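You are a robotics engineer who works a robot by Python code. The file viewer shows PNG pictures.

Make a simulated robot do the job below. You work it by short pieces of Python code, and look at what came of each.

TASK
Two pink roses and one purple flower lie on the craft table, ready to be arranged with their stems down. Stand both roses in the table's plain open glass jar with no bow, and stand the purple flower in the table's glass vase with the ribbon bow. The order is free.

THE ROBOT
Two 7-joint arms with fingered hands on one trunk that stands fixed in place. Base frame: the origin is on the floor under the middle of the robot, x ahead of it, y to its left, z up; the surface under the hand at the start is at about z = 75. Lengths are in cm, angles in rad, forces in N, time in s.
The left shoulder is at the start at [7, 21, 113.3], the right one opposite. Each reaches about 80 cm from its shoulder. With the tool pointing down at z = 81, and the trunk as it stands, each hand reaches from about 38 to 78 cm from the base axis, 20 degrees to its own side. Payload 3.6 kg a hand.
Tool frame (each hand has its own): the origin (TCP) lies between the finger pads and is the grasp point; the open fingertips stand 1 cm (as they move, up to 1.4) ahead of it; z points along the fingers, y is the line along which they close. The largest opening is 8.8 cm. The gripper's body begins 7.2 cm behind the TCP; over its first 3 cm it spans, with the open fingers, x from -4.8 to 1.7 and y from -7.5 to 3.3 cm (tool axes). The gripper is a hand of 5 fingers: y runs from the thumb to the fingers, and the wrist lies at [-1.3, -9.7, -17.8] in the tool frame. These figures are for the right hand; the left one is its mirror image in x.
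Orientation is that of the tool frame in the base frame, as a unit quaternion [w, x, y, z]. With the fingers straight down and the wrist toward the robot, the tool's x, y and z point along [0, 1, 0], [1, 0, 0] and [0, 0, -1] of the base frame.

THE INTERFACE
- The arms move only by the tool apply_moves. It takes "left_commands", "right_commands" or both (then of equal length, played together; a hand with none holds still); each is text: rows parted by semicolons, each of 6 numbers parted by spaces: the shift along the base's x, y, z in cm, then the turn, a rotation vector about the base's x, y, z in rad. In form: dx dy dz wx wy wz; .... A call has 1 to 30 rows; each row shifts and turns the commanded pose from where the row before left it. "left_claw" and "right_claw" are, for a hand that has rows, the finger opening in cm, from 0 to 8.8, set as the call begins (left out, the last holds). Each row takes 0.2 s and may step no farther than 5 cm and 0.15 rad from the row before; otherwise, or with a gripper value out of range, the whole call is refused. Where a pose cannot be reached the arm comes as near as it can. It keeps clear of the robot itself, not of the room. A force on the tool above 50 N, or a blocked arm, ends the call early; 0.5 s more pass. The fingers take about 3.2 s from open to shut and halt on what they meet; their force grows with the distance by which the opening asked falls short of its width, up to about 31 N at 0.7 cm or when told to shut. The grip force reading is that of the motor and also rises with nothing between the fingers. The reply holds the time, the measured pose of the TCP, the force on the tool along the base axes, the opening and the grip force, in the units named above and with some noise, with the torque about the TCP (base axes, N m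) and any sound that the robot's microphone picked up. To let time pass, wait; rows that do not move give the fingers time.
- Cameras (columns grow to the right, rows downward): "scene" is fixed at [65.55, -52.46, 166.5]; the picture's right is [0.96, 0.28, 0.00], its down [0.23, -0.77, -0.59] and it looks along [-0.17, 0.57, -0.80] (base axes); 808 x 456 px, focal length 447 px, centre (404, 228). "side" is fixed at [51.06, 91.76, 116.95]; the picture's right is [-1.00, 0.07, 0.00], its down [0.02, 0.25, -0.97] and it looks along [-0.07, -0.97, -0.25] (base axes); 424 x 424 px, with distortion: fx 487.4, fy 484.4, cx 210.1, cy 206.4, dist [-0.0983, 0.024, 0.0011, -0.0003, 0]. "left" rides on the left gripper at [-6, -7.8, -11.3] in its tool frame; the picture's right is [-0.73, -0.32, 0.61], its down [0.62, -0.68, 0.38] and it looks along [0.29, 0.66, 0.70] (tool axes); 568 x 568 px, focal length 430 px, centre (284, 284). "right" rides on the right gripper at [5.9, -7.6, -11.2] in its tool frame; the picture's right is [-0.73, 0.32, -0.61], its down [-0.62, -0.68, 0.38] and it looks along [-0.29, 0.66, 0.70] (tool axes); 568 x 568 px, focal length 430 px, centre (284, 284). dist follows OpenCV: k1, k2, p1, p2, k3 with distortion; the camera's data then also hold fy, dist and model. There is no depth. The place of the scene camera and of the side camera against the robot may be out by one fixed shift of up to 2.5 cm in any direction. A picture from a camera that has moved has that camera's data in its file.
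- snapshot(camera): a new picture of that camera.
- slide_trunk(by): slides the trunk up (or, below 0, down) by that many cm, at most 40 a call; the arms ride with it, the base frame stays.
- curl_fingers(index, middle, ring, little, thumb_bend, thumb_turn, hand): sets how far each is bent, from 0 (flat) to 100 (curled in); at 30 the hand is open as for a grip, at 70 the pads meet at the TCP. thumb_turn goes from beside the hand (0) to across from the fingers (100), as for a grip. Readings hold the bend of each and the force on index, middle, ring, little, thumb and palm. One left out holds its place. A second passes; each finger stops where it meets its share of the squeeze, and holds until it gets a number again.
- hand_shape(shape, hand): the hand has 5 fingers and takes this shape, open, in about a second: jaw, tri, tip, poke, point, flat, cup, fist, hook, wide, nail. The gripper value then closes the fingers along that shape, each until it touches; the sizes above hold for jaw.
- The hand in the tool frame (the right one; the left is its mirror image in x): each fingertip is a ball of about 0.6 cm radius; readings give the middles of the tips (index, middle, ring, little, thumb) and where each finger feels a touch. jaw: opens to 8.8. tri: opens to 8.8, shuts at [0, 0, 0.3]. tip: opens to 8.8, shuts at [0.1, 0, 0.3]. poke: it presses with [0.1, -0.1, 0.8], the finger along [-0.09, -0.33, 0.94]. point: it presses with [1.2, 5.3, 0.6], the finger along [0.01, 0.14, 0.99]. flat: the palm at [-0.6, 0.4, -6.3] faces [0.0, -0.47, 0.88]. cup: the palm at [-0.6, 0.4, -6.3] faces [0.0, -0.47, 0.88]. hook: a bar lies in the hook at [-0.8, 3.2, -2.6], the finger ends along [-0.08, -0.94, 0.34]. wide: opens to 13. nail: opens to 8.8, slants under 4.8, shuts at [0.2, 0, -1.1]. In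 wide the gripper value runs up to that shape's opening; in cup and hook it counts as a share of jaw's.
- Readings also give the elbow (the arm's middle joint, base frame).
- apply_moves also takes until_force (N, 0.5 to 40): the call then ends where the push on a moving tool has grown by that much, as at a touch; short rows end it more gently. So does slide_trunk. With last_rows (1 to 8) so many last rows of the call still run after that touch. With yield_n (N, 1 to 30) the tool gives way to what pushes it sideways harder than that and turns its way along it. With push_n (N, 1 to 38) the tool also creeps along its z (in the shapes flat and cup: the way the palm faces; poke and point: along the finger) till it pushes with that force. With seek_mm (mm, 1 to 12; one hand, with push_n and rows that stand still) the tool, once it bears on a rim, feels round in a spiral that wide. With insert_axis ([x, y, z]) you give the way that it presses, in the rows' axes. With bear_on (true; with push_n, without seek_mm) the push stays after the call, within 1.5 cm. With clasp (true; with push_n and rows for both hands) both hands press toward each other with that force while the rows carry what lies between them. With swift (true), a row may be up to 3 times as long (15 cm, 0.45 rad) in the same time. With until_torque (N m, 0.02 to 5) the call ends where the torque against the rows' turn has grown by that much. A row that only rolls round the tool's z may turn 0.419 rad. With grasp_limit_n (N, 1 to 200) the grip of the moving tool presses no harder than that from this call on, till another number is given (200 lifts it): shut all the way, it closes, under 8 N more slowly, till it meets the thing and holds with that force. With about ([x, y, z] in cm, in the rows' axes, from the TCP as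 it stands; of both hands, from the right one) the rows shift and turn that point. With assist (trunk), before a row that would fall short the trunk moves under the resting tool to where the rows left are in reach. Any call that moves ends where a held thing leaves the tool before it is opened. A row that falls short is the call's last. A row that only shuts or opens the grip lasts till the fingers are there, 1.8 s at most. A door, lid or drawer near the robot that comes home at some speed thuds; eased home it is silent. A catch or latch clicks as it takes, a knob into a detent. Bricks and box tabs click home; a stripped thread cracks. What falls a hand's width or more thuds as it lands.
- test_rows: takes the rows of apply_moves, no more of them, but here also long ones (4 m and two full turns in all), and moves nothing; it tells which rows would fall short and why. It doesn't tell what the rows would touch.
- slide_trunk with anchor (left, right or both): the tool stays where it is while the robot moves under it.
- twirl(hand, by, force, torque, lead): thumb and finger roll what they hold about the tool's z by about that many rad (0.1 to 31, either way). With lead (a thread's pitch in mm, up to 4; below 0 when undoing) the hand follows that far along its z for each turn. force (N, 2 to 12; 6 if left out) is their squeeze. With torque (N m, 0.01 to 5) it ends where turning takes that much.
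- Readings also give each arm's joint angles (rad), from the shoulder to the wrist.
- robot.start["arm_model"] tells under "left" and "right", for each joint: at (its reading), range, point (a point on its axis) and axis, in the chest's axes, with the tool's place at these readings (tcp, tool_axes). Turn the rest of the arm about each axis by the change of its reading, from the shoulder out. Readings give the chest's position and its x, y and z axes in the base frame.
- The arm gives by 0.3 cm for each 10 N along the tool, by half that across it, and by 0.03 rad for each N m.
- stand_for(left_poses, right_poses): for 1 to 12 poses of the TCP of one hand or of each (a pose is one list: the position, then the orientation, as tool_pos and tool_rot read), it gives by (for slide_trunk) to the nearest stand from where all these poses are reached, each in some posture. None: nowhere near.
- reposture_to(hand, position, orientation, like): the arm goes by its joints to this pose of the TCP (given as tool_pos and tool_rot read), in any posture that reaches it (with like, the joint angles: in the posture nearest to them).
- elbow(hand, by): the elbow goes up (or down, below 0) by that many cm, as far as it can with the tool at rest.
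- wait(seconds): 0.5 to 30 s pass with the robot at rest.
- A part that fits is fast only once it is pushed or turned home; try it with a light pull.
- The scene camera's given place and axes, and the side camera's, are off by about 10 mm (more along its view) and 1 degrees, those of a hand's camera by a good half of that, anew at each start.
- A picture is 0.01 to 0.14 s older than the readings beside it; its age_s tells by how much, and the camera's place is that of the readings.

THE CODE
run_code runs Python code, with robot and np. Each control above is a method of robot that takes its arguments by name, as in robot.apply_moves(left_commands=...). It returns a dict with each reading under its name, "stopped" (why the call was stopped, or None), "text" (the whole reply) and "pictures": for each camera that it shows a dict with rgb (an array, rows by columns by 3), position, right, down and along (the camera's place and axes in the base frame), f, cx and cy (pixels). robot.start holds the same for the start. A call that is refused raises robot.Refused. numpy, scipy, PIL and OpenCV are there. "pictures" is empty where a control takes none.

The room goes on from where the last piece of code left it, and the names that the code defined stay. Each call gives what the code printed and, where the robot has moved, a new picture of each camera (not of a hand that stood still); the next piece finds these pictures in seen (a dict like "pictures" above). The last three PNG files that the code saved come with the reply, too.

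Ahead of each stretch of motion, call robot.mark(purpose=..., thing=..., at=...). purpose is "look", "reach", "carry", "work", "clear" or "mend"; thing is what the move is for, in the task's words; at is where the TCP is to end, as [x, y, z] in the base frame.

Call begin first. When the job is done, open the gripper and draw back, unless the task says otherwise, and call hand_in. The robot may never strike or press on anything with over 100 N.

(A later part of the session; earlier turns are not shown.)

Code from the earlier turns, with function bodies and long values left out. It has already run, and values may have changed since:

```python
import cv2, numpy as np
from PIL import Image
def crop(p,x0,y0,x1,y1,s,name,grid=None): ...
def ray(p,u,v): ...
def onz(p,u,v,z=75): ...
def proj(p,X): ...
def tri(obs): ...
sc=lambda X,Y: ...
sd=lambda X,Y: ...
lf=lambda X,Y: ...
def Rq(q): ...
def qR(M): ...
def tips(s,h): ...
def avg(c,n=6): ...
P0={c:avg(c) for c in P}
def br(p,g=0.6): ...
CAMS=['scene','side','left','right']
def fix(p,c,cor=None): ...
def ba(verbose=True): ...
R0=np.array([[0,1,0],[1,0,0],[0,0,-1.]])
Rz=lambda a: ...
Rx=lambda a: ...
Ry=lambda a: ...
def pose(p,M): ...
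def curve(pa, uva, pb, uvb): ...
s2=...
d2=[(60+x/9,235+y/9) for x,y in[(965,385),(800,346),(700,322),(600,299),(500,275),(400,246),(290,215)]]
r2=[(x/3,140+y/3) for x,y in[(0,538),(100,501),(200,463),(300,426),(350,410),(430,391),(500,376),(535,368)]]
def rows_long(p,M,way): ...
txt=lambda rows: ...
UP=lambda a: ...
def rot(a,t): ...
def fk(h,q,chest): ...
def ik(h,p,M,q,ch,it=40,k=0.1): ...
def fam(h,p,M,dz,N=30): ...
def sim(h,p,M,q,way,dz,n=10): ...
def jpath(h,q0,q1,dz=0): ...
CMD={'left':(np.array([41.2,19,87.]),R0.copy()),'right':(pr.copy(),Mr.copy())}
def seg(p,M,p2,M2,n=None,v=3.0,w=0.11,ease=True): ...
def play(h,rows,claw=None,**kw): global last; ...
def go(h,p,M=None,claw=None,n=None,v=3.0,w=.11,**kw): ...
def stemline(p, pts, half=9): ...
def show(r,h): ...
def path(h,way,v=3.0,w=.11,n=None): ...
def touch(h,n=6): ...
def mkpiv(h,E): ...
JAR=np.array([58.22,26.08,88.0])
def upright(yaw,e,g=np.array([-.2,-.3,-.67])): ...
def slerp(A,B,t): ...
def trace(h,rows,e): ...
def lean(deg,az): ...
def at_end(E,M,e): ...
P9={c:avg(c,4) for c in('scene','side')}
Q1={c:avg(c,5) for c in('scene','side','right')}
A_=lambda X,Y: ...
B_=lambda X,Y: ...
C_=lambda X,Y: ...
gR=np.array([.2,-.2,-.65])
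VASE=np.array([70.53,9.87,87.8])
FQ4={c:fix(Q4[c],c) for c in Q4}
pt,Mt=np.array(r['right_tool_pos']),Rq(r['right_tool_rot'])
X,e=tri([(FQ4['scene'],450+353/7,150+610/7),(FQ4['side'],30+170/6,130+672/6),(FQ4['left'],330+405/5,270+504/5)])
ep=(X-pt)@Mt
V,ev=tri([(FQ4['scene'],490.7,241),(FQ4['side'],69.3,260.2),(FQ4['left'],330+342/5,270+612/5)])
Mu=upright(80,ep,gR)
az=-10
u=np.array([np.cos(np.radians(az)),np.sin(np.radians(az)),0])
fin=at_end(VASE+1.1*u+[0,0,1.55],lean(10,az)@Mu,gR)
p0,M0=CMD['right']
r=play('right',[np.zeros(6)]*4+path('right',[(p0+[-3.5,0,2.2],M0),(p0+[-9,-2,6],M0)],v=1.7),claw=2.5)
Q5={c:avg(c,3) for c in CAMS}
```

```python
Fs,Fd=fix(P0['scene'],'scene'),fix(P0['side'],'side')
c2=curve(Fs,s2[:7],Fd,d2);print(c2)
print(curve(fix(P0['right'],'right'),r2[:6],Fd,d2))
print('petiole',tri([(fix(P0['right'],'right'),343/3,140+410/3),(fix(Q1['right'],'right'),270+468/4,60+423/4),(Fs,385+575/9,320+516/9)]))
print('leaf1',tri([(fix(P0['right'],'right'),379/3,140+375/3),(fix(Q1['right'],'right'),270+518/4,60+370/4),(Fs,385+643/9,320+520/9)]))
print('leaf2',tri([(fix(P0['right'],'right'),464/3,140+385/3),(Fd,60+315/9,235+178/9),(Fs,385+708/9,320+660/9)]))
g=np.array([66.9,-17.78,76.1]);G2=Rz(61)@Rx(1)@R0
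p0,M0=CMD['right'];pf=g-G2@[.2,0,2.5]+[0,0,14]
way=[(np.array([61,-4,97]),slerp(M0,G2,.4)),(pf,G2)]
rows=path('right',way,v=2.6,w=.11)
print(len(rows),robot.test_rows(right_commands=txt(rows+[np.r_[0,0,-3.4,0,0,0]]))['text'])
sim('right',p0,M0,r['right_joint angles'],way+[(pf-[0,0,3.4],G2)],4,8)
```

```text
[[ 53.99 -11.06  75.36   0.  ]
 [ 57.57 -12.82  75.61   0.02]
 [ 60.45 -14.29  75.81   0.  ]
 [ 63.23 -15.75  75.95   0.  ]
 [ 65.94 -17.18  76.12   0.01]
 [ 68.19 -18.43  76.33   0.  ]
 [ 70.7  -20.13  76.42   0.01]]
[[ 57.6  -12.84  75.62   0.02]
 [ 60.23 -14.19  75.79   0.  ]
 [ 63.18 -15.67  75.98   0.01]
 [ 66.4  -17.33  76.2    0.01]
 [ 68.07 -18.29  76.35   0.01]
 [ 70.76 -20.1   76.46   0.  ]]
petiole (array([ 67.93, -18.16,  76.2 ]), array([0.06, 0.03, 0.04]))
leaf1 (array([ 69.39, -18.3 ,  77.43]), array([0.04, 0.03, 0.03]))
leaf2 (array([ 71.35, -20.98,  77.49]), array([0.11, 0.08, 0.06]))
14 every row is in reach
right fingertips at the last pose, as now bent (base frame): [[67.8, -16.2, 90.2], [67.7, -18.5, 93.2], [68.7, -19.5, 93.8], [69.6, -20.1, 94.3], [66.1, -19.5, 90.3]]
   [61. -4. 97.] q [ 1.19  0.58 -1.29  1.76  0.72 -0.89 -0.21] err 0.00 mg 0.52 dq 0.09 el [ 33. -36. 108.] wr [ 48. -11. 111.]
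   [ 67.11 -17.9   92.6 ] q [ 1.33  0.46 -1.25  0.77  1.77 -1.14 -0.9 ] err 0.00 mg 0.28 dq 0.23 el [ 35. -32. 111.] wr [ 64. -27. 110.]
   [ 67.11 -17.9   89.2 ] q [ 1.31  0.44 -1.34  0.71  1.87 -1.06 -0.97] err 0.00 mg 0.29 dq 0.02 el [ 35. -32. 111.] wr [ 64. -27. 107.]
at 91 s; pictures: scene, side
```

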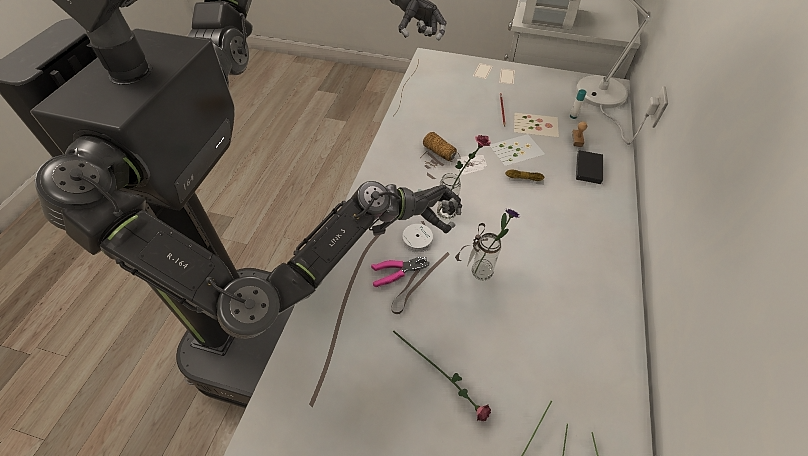

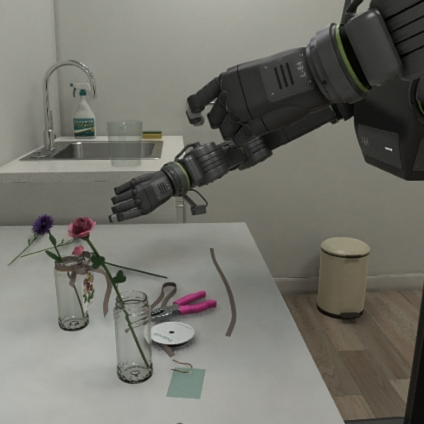

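```python
g=np.array([65.65,-16.98,76.1]);G2=Rz(62.5)@Rx(0)@R0
p0,M0=CMD['right'];pf=g-G2@[.2,0,1.0]+[0,0,13]
rows=path('right',[(np.array([61,-4,97]),slerp(M0,G2,.4)),(pf,G2)],v=2.6,w=.11)
robot.mark(purpose='reach',thing='second pink rose',at=[65.8,-17.1,75.3])
r=play('right',rows,claw=1.6)
if not r['stopped']:
    r=robot.slide_trunk(by=-13.0)
    for h in CMD: CMD[h]=(CMD[h][0]+[0,0,-13],CMD[h][1])
show(r,'right');print(CMD['right'][0])
Q6={c:avg(c,4) for c in('scene','side','right')};FQ6={c:fix(Q6[c],c) for c in Q6}
pt,Mt=np.array(r['right_tool_pos']),Rq(r['right_tool_rot'])
def over(p,f,pts,r,name):
    im=cv2.resize(br(p,.7)['rgb'][240:440,180:380],None,fx=4.5,fy=4.5,interpolation=cv2.INTER_CUBIC)
    for uv in proj(f,tips(r,'right')): cv2.circle(im,tuple(int(v) for v in (uv-(180,240))*4.5),3,(255,0,0),-1)
    for uv in proj(f,pts): cv2.circle(im,tuple(int(v) for v in (uv-(180,240))*4.5),3,(255,255,0),-1)
    Image.fromarray(im).save(name)
pp=np.r_[c2[1:4,:3],[(c2[3,:3]+c2[4,:3])/2]]
over(Q6['right'],FQ6['right'],c2[:,:3],r,'a.png')
l2=stemline(Q6['right'],proj(FQ6['right'],pp),12)
for f,q in((Fs,s2),(Fd,d2)):
    c=curve(FQ6['right'],l2,f,q);print(np.c_[c,(c[:,:3]-pt)@Mt])
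```

```text
cmd [ 65.83 -17.07  90.1 ] err [ 0.11 -0.02  0.05] [0.   0.   0.07] None
["right joints allow a turn about the tool's z of: [2.443, -0.349]"]
stopped None t 96.4
tool_pos [65.85, -17.19, 77.13]
wrist_force [0.9, 0.3, -0.6]
mean force None
grip_width 1.55
finger_force 0.0
bend [72.0, 93.0, 95.0, 96.0, 50.0, 100.0]
finger forces [0.0, 0.0, 0.1, 0.1, 0.1, 0.1]
fingertips [[0.2, 1.4, -1.05], [-0.82, -0.28, -3.88], [-2.14, -0.62, -4.61], [-3.11, -0.7, -5.21], [0.17, -1.42, -1.17]]
touch None
joint angles [1.222, 0.503, -1.134, 0.909, 1.646, -1.124, -0.864]
elbow [33.63, -33.55, 95.81]
chest [0.26, 0.17, 104.34]
[ 65.83 -17.07  77.1 ]
[[ 57.57 -12.69  75.28   0.01   9.42   0.18   1.85]
 [ 60.51 -14.21  75.48   0.     6.11   0.19   1.65]
 [ 63.26 -15.74  75.87   0.01   2.97   0.09   1.26]
 [ 64.61 -16.46  75.99   0.     1.44   0.08   1.14]]
[[ 57.55 -12.9   75.58   0.02   9.34  -0.02   1.55]
 [ 60.42 -14.37  75.77   0.01   6.12   0.     1.36]
 [ 63.23 -15.78  75.94   0.01   2.98   0.05   1.19]
 [ 64.59 -16.47  76.03   0.01   1.45   0.05   1.1 ]]
at 96 s; pictures: scene, right, left, side, a.png
```

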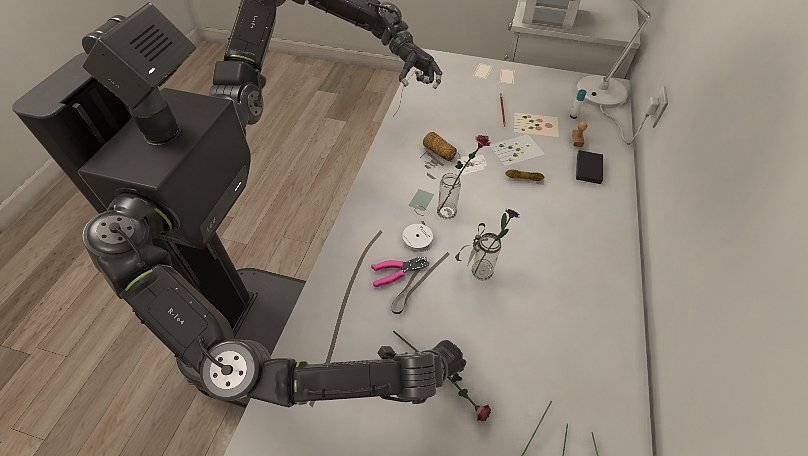

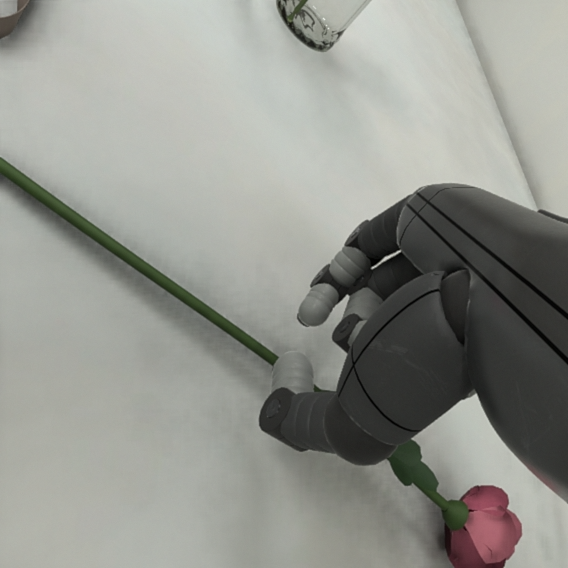

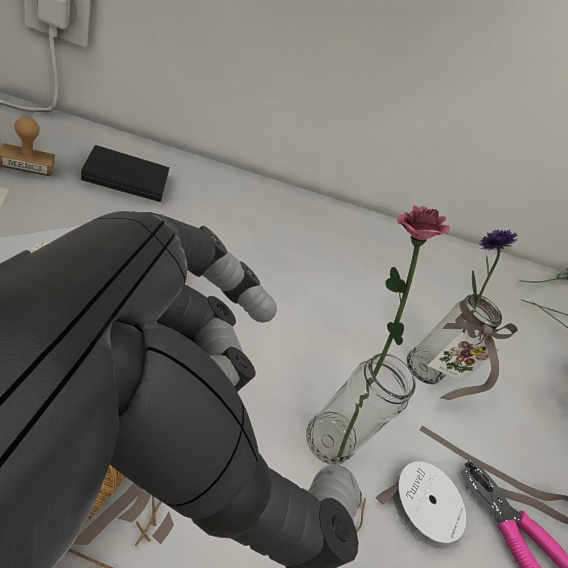

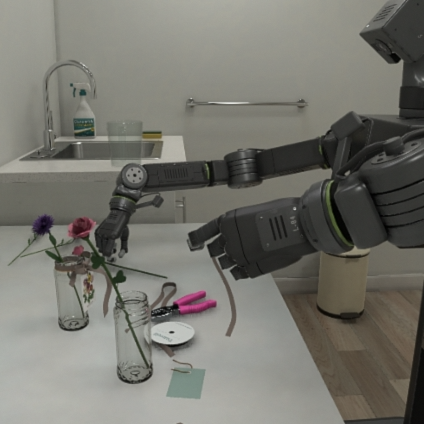

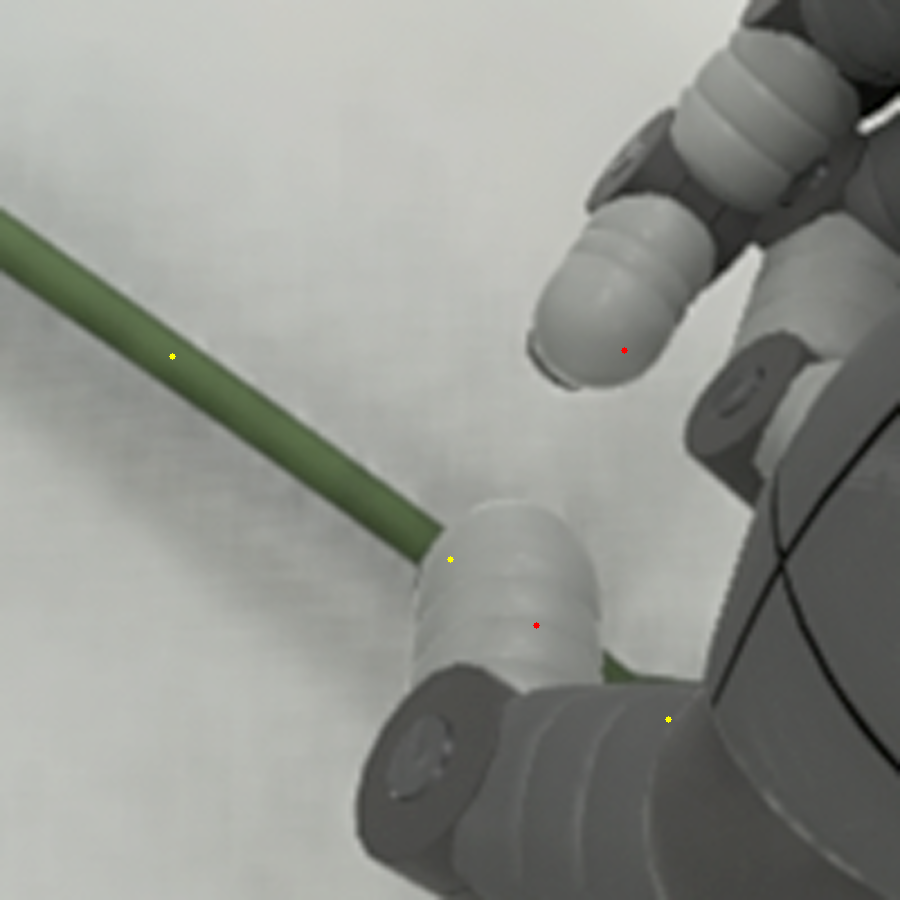

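```python
r=go('right',CMD['right'][0]+G2@[0.1,.15,1.86],n=4,until_force=4)
print(np.array(r['right_tool_pos'])-pt);show(r,'right')
pt,Mt=np.array(r['right_tool_pos']),Rq(r['right_tool_rot'])
A1=avg('right',3);f=fix(A1,'right')
l2=stemline(A1,proj(f,pp),14)
c=curve(f,l2,Fd,d2);ct=(c[:,:3]-pt)@Mt;print(np.c_[c,ct],l2-proj(f,pp))
over(A1,f,c2[:,:3],r,'a.png')
if np.abs(l2-proj(f,pp))[2:].max()<5 and -1.0<ct[-1,2]<-.65:
    r=play('right',[np.zeros(6)]*7,claw=0,grasp_limit_n=6);show(r,'right')
```

```text
cmd [ 65.81 -16.89  75.24] err [ 0.14 -0.11  0.03] [0.   0.   0.07] None
["right joints allow a turn about the tool's z of: [2.443, -0.175]"]
[ 0.1   0.19 -1.86]
stopped None t 97.7
tool_pos [65.95, -17.0, 75.27]
wrist_force [0.4, 0.0, -0.8]
mean force None
grip_width 1.55
finger_force 0.0
bend [72.0, 93.0, 95.0, 96.0, 50.0, 100.0]
finger forces [0.1, 0.1, 0.0, 0.0, 0.0, 0.0]
fingertips [[0.2, 1.4, -1.05], [-0.82, -0.28, -3.88], [-2.14, -0.62, -4.61], [-3.11, -0.7, -5.21], [0.17, -1.42, -1.17]]
touch None
joint angles [1.194, 0.48, -1.129, 0.869, 1.644, -1.101, -0.899]
elbow [34.18, -32.71, 94.82]
chest [0.29, 0.18, 104.34]
[[ 57.51 -13.02  75.52   0.02   9.33  -0.36  -0.25]
 [ 60.37 -14.49  75.7    0.01   6.11  -0.34  -0.43]
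 [ 63.16 -15.89  75.88   0.01   2.99  -0.3   -0.61]
 [ 64.52 -16.58  75.97   0.     1.46  -0.29  -0.7 ]] [[-4.53  6.13]
 [-4.35  5.8 ]
 [-2.96  3.88]
 [-2.57  3.39]]
cmd [ 65.81 -16.89  75.24] err [ 0.14 -0.11  0.04] [0.   0.   0.07] None
["right joints allow a turn about the tool's z of: [2.443, -0.175]"]
stopped None t 100.1
tool_pos [65.95, -17.0, 75.28]
wrist_force [-0.2, 0.2, 0.5]
mean force [0.05, 0.11, 0.37]
grip_width 0.05
finger_force 6.5
bend [76.0, 100.0, 100.0, 100.0, 51.0, 100.0]
finger forces [4.1, 0.0, 0.1, 0.1, 4.3, 0.0]
fingertips [[0.34, 0.47, -1.09], [-0.68, -0.26, -4.91], [-2.08, -0.57, -5.37], [-3.09, -0.64, -5.82], [0.23, -0.75, -1.17]]
touch [[0.37, -0.01, -0.81], None, None, None, [0.08, -0.36, -0.91]]
joint angles [1.194, 0.48, -1.129, 0.869, 1.642, -1.101, -0.899]
elbow [34.18, -32.71, 94.82]
chest [0.27, 0.18, 104.34]
at 100 s; pictures: scene, right, side, a.png
```

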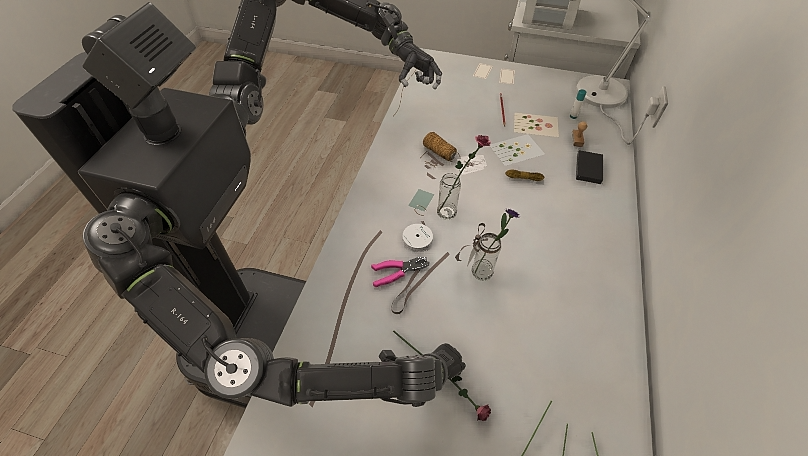

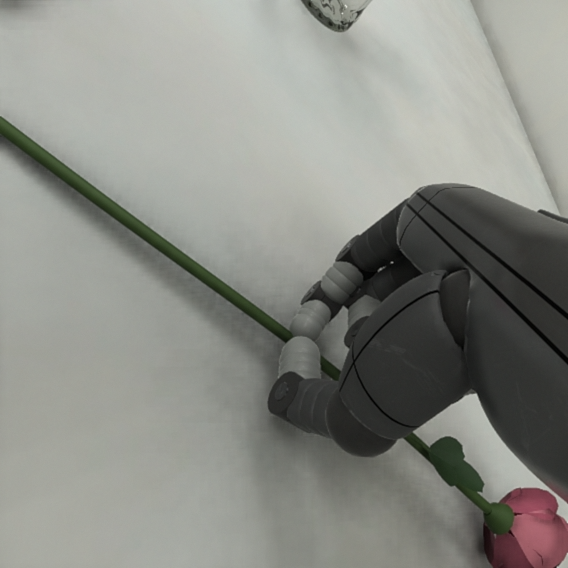

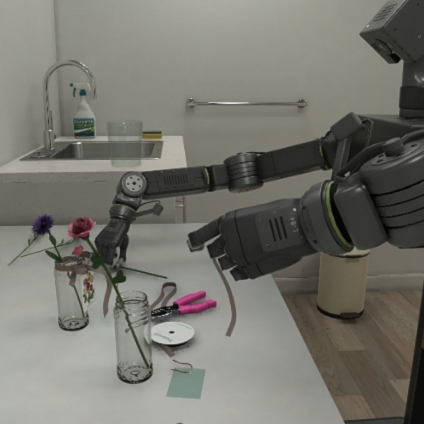

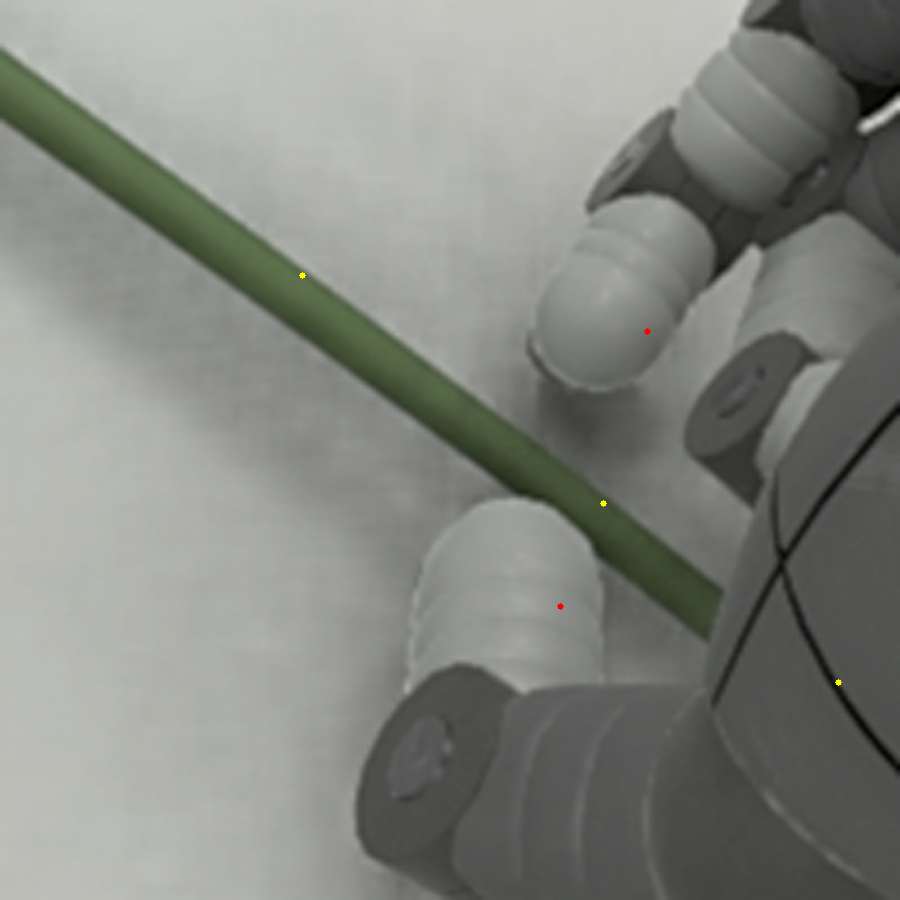

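```python
robot.mark(purpose='carry',thing='second pink rose',at=[58.2,25.5,90])
r=play('right',[np.r_[x,0,z,0,0,0] for x,z in((0,.3),(0,.6),(0,.8),(-.1,.8),(-.2,.8),(-.2,.8))]);show(r,'right')
Q7={c:avg(c,4) for c in('scene','side','right')};FQ7={c:fix(Q7[c],c) for c in Q7}
crop(br(Q7['scene'],.7),370,310,510,430,7,'c.png',10)
crop(br(Q7['side'],.7),55,195,185,290,8,'b.png',10)
```

```text
cmd [ 65.31 -16.89  79.34] err [ 0.1  -0.14 -0.11] [0.   0.   0.07] None
["right joints allow a turn about the tool's z of: [2.443, -0.349]"]
stopped None t 102.0
tool_pos [65.41, -17.03, 79.23]
wrist_force [-0.3, 0.8, -1.0]
mean force None
grip_width 0.01
finger_force 6.2
bend [76.0, 100.0, 100.0, 100.0, 51.0, 100.0]
finger forces [4.6, 0.0, 0.0, 0.1, 4.8, 0.0]
fingertips [[0.4, 0.39, -1.09], [-0.68, -0.26, -4.91], [-2.09, -0.5, -5.47], [-3.12, -0.5, -5.91], [0.23, -0.75, -1.17]]
touch [[0.28, -0.01, -0.84], None, None, None, [0.07, -0.31, -0.83]]
joint angles [1.237, 0.529, -1.117, 0.977, 1.627, -1.157, -0.806]
elbow [33.94, -34.56, 96.55]
chest [0.29, 0.18, 104.34]
at 102 s; pictures: scene, right, side, c.png, b.png
```

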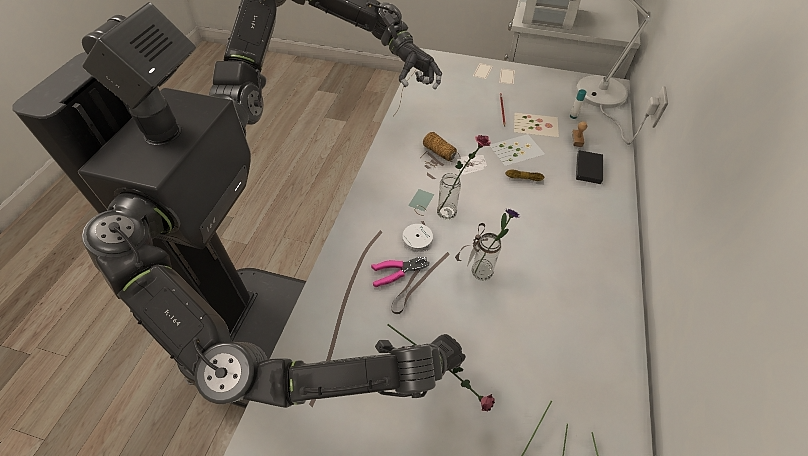

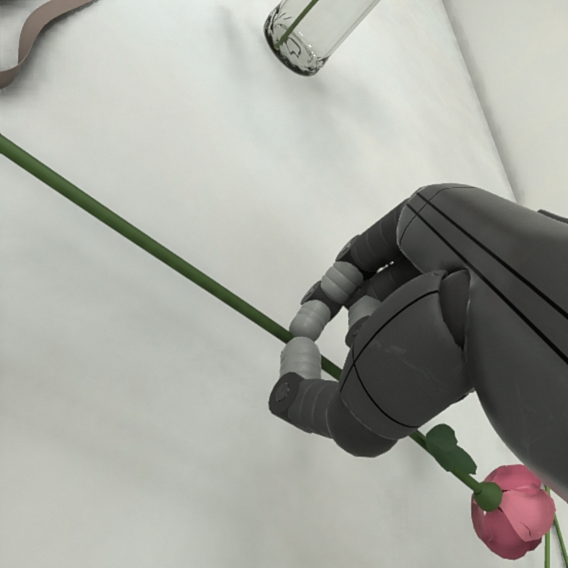

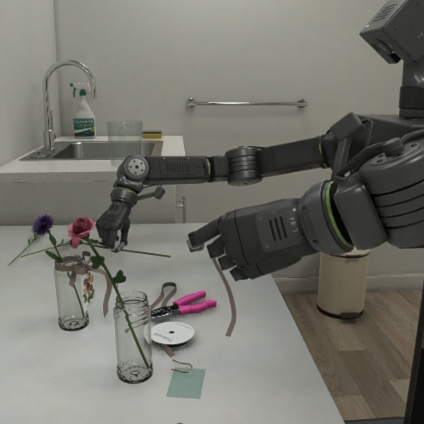

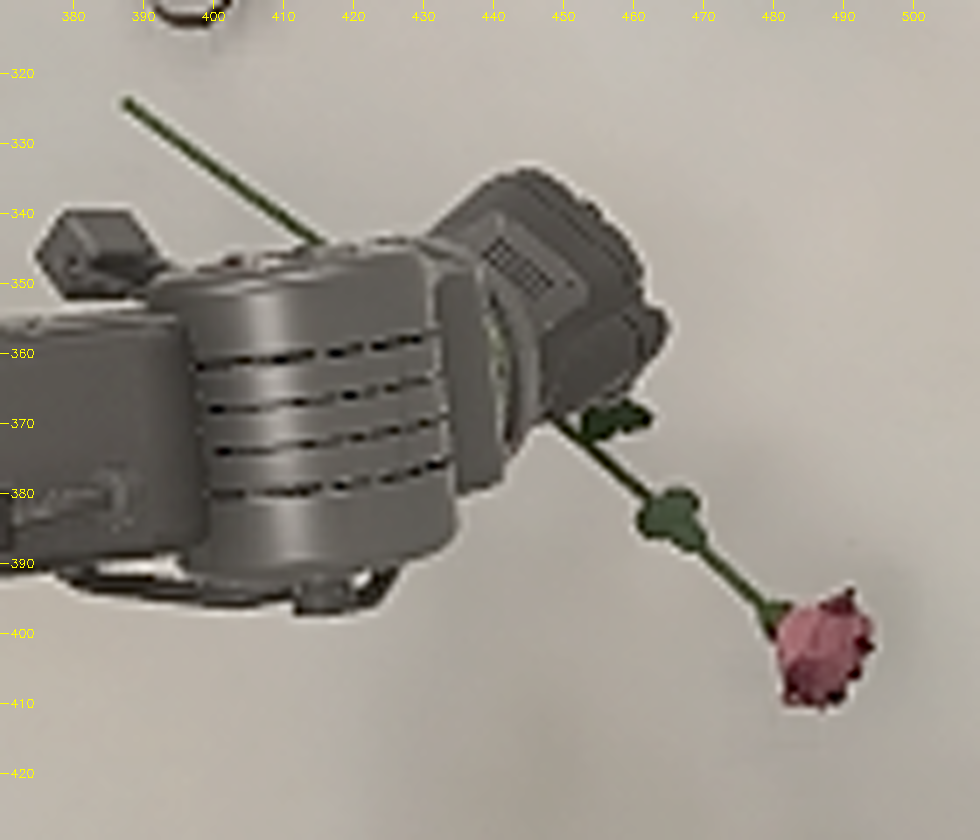

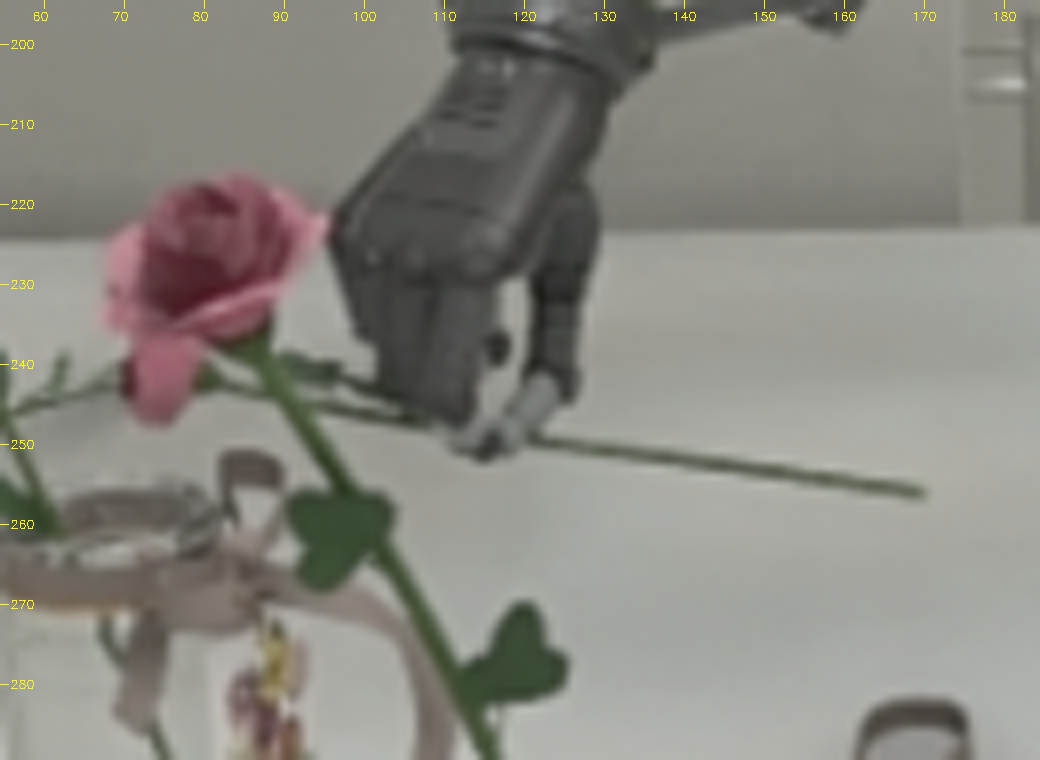

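```python
pt,Mt=np.array(r['right_tool_pos']),Rq(r['right_tool_rot'])
X,e=tri([(FQ7['scene'],370+124/7,310+101/7),(FQ7['side'],55+926/8,195+493/8)]);e2=(X-pt)@Mt;print(X,e,e2)
X,e=tri([(FQ7['scene'],370+823/7,310+650/7),(FQ7['right'],513,511)]);h2=(X-pt)@Mt;print(X,e,h2)
st1=curve(fix(P9['scene'],'scene'),[(420+x/7,100+y/7) for x,y in[(133,781),(170,718),(205,655),(240,590),(270,535),(320,455)]],FQ7['side'],[(148.3,368),(139,348),(130.5,326),(121.5,302),(113,282),(102,262),(86,238)]);print(st1)
gR=np.array([.3,-.2,-.75]);ENT=JAR+[-.25,-.55,0]
for yaw in(100,):
    Mf=upright(yaw,e2+[0,0,1.5],gR);pf=ENT+[0,0,3.0]-Mf@(e2+[0,0,1.5])+[-1.5,-1,0];p0,M0=CMD['right']
    way=[(p0+[-1.5,1.5,6],slerp(M0,Mf,.25)),(np.array([58.5,-4,97]),slerp(M0,Mf,.72)),(pf+[0,-11,-.3],slerp(M0,Mf,.93)),(pf,Mf)]
    rows=path('right',way,v=2.6,w=.1)
    fin=at_end(JAR+[.8,-.9,1.6],lean(6,-30)@Mf,gR)
    t=robot.test_rows(right_commands=txt(rows+rows_long(pf,Mf,[fin])))['text'];print(yaw,len(rows),t)
    sim('right',p0,M0,r['right_joint angles'],way+[fin],-9,8)
print(trace('right',rows,e2))
```

```text
[ 53.01 -11.94  80.06] [0.01 0.01] [13.35 -1.2  -0.83]
[ 75.95 -22.71  80.62] [0.05 0.05] [-11.97  -0.19  -1.39]
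[[56.23 25.33 75.73  0.13]
 [57.23 26.05 78.92  0.  ]
 [58.23 26.33 82.42  0.01]
 [59.17 26.57 85.9   0.  ]
 [59.94 26.82 88.66  0.  ]
 [61.22 27.31 92.42  0.  ]]
100 25 every row is in reach
right fingertips at the last pose, as now bent (base frame): [[58.7, 25.7, 89.7], [55.2, 24.3, 91.3], [55.0, 23.7, 92.7], [54.8, 23.5, 93.8], [58.7, 24.5, 89.7]]
   [ 63.81 -15.39  85.34] q [ 1.29  0.75 -1.23  1.46  1.53 -0.88 -0.73] err 0.00 mg 0.30 dq 0.07 el [ 31. -40.  99.] wr [ 55. -25. 101.]
   [58.5 -4.  97. ] q [ 1.32  0.77 -1.24  2.01  0.75 -0.68 -0.37] err 0.00 mg 0.51 dq 0.11 el [ 30. -40.  99.] wr [ 44. -15. 105.]
   [ 57.21  13.84 104.1 ] q [ 1.4   0.26 -1.28  1.81  0.34 -0.81 -0.29] err 0.00 mg 0.51 dq 0.07 el [ 37. -26. 100.] wr [ 42.   2. 108.]
   [ 57.21  24.84 104.4 ] q [ 1.44 -0.06 -1.35  1.49  0.15 -0.74 -0.24] err 0.00 mg 0.34 dq 0.05 el [ 37. -16. 101.] wr [ 42.  12. 107.]
   [59.77 25.48 89.78] q [ 1.12 -0.11 -1.38  1.27 -0.21 -0.5  -0.06] err 0.00 mg 0.29 dq 0.05 el [ 34. -15.  92.] wr [44. 13. 93.]
[[ 65.21 -16.88  79.87  52.74 -11.9   80.27]
 [ 64.98 -16.74  81.    52.41 -12.04  80.49]
 [ 64.62 -16.37  82.51  52.01 -12.07  80.78]
 [ 64.2  -15.87  84.04  51.69 -11.97  81.09]
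 [ 63.73 -15.3   85.57  51.44 -11.81  81.44]
 [ 63.11 -14.47  87.18  51.19 -11.41  81.81]
 [ 62.33 -13.28  88.86  50.93 -10.69  82.25]
 [ 61.46 -11.81  90.56  50.74  -9.68  82.76]
 [ 60.58 -10.13  92.24  50.65  -8.44  83.36]
 [ 59.76  -8.31  93.84  50.68  -7.01  84.04]
 [ 59.07  -6.41  95.34  50.82  -5.45  84.78]
 [ 58.59  -4.51  96.67  51.09  -3.81  85.55]
 [ 58.3   -2.59  97.88  51.43  -2.09  86.35]
 [ 58.04  -0.46  99.12  51.76  -0.13  87.26]
 [ 57.81   1.84 100.35  52.07   2.01  88.21]
 [ 57.6    4.26 101.51  52.38   4.3   89.13]
 [ 57.43   6.77 102.52  52.68   6.69  89.96]
 [ 57.3    9.31 103.33  53.     9.14  90.61]
 [ 57.23  11.85 103.89  53.34  11.58  91.03]
 [ 57.21  14.34 104.12  53.72  14.    91.16]
 [ 57.21  16.84 104.23  54.08  16.43  91.18]
 [ 57.21  19.39 104.32  54.42  18.91  91.19]
 [ 57.21  21.97 104.37  54.72  21.44  91.19]
 [ 57.21  23.93 104.39  54.92  23.36  91.17]
 [ 57.21  24.84 104.4   55.    24.26  91.16]]
at 102 s; pictures: scene, side
```

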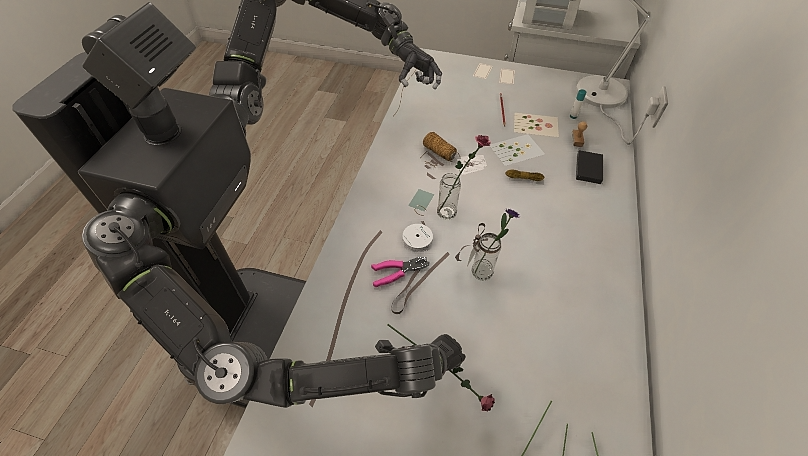

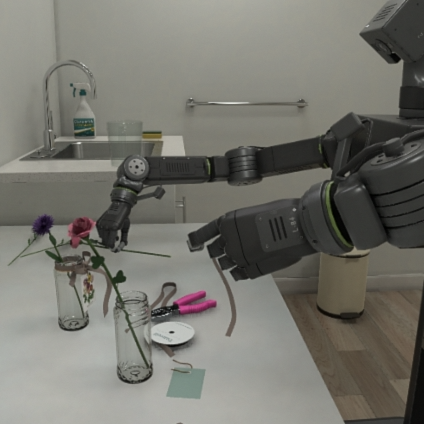

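```python
r=play('right',rows);show(r,'right')
Q8={c:avg(c,4) for c in CAMS};FQ8={c:fix(Q8[c],c) for c in Q8}
crop(br(Q8['scene'],.7),400,60,500,225,6,'c.png',10)
crop(br(Q8['side'],.7),60,80,200,320,4,'b.png',10)
crop(br(Q8['left'],.7),330,230,560,430,4,'a.png',20)
```

```text
cmd [ 57.21  24.84 104.4 ] err [-0.03 -0.09 -0.18] [ 0.08  0.25 -0.08] None
["right joints allow a turn about the tool's z of: [0.698, -1.396]"]
stopped None t 107.5
tool_pos [57.18, 24.75, 104.22]
wrist_force [-0.2, -0.3, -0.3]
mean force None
grip_width 0.01
finger_force 6.0
bend [76.0, 100.0, 100.0, 100.0, 51.0, 100.0]
finger forces [4.8, 0.0, 0.1, 0.0, 5.0, 0.0]
fingertips [[0.27, 0.39, -1.11], [-0.68, -0.26, -4.91], [-2.07, -0.36, -5.47], [-3.12, -0.5, -5.91], [0.32, -0.74, -1.16]]
touch [[0.12, 0.02, -0.71], None, None, None, [0.16, -0.33, -0.82]]
joint angles [1.379, -0.068, -1.281, 1.506, 0.161, -0.756, -0.34]
elbow [36.74, -16.1, 99.2]
chest [0.2, 0.16, 104.31]
at 108 s; pictures: scene, right, side, c.png, b.png, a.png
```

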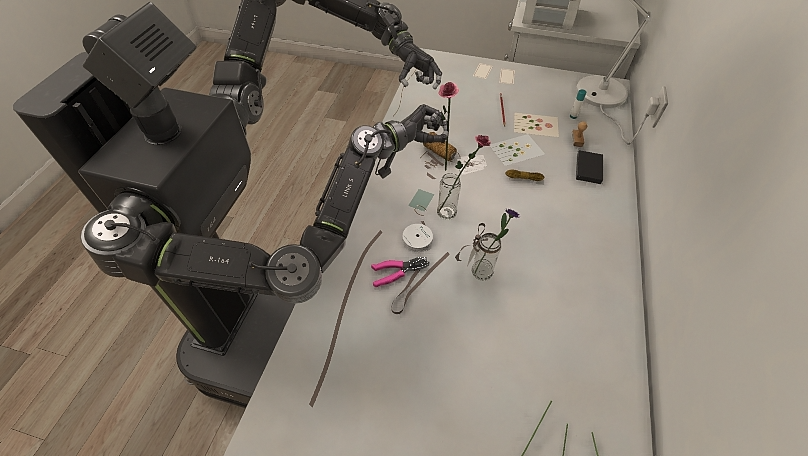

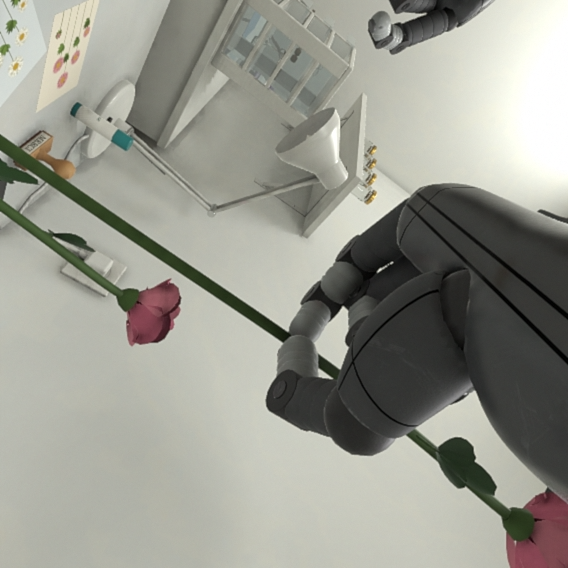

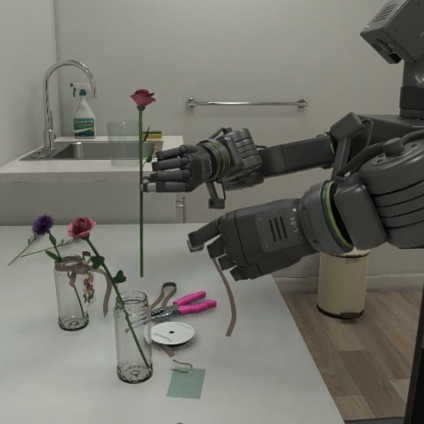

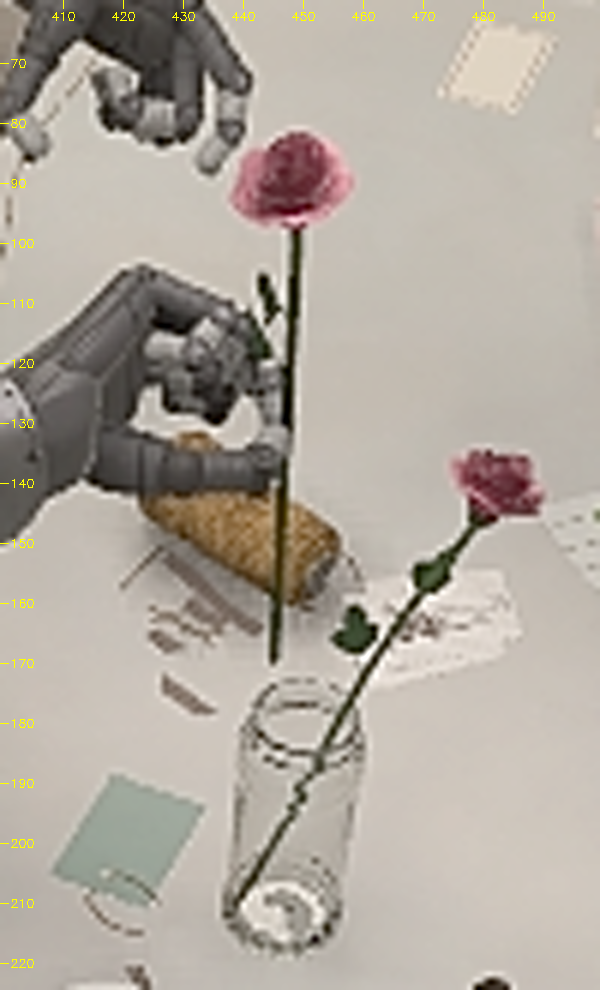

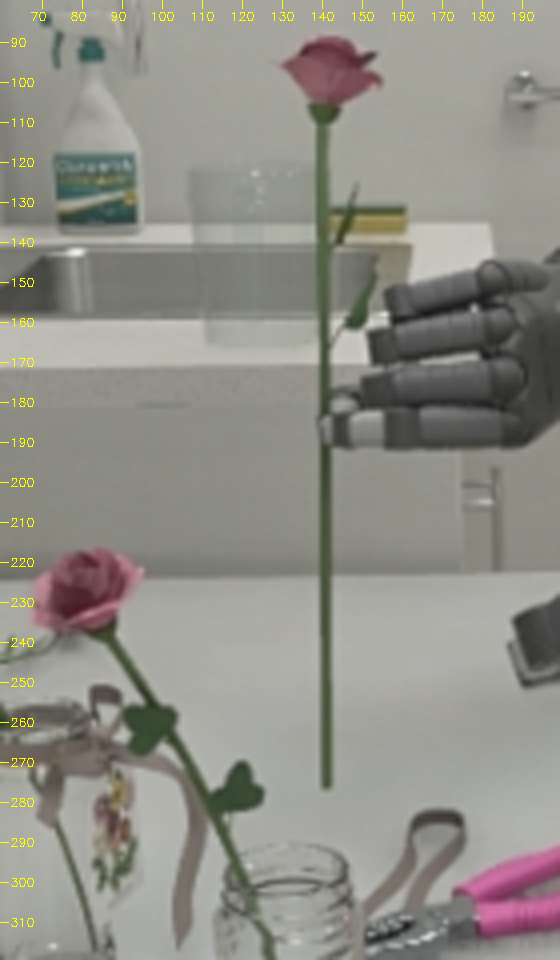

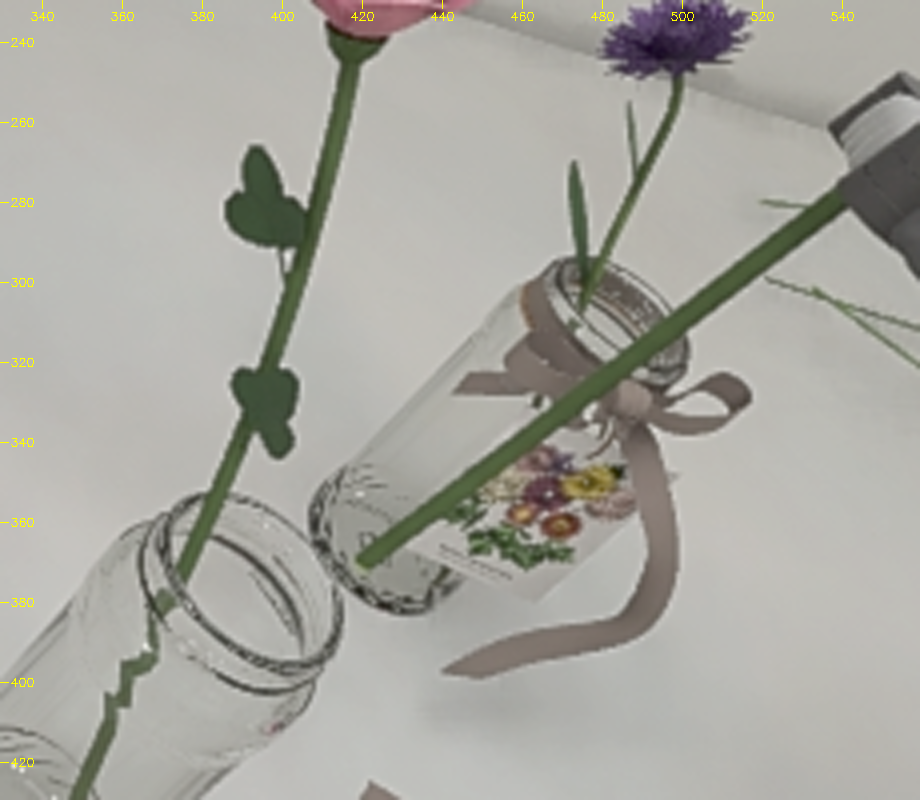

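```python
pt,Mt=np.array(r['right_tool_pos']),Rq(r['right_tool_rot'])
X,e=tri([(FQ8['scene'],400+274/6,60+663/6),(FQ8['side'],60+327/4,80+788/4),(FQ8['left'],330+363/4,230+567/4)]);e2=(X-pt)@Mt;print(X,e,e2)
Mu=upright(100,e2,gR)
if e.max()<.3:
    r=play('right',path('right',[at_end(ENT+[0,0,1.3],slerp(CMD['right'][1],Mu,.7),e2),at_end(ENT+[0,-.1,-2.0],Mu,e2)],v=1.3,w=.05));show(r,'right')
    Q9={c:avg(c,3) for c in CAMS};FQ9={c:fix(Q9[c],c) for c in Q9}
    crop(br(Q9['scene'],.7),410,90,500,225,7,'c.png',10)
    crop(br(Q9['side'],.7),90,200,180,390,5,'b.png',10)
    crop(br(Q9['left'],.7),290,280,520,480,4,'a.png',20)
```

```text
[56.75 25.63 91.01] [0.01 0.08 0.08] [13.19 -0.09  1.22]
cmd [58.71 25.77 99.22] err [ 0.13 -0.17 -0.07] [0.02 0.06 0.  ] None
["right joints allow a turn about the tool's z of: [0.873, -1.047]"]
stopped None t 109.4
tool_pos [58.84, 25.6, 99.15]
wrist_force [-0.2, 0.2, 0.3]
mean force None
grip_width 0.01
finger_force 6.3
bend [76.0, 100.0, 100.0, 100.0, 51.0, 100.0]
finger forces [5.1, 0.0, 0.0, 0.1, 5.1, 0.1]
fingertips [[0.35, 0.42, -0.99], [-0.68, -0.26, -4.91], [-2.07, -0.36, -5.47], [-3.12, -0.5, -5.91], [0.25, -0.74, -1.24]]
touch [[0.25, 0.0, -0.74], None, None, None, [0.28, -0.33, -0.66]]
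joint angles [1.494, -0.077, -1.511, 1.396, 0.182, -0.665, -0.159]
elbow [37.28, -15.84, 102.25]
chest [0.2, 0.16, 104.27]
at 109 s; pictures: scene, right, side, c.png, b.png, a.png
```

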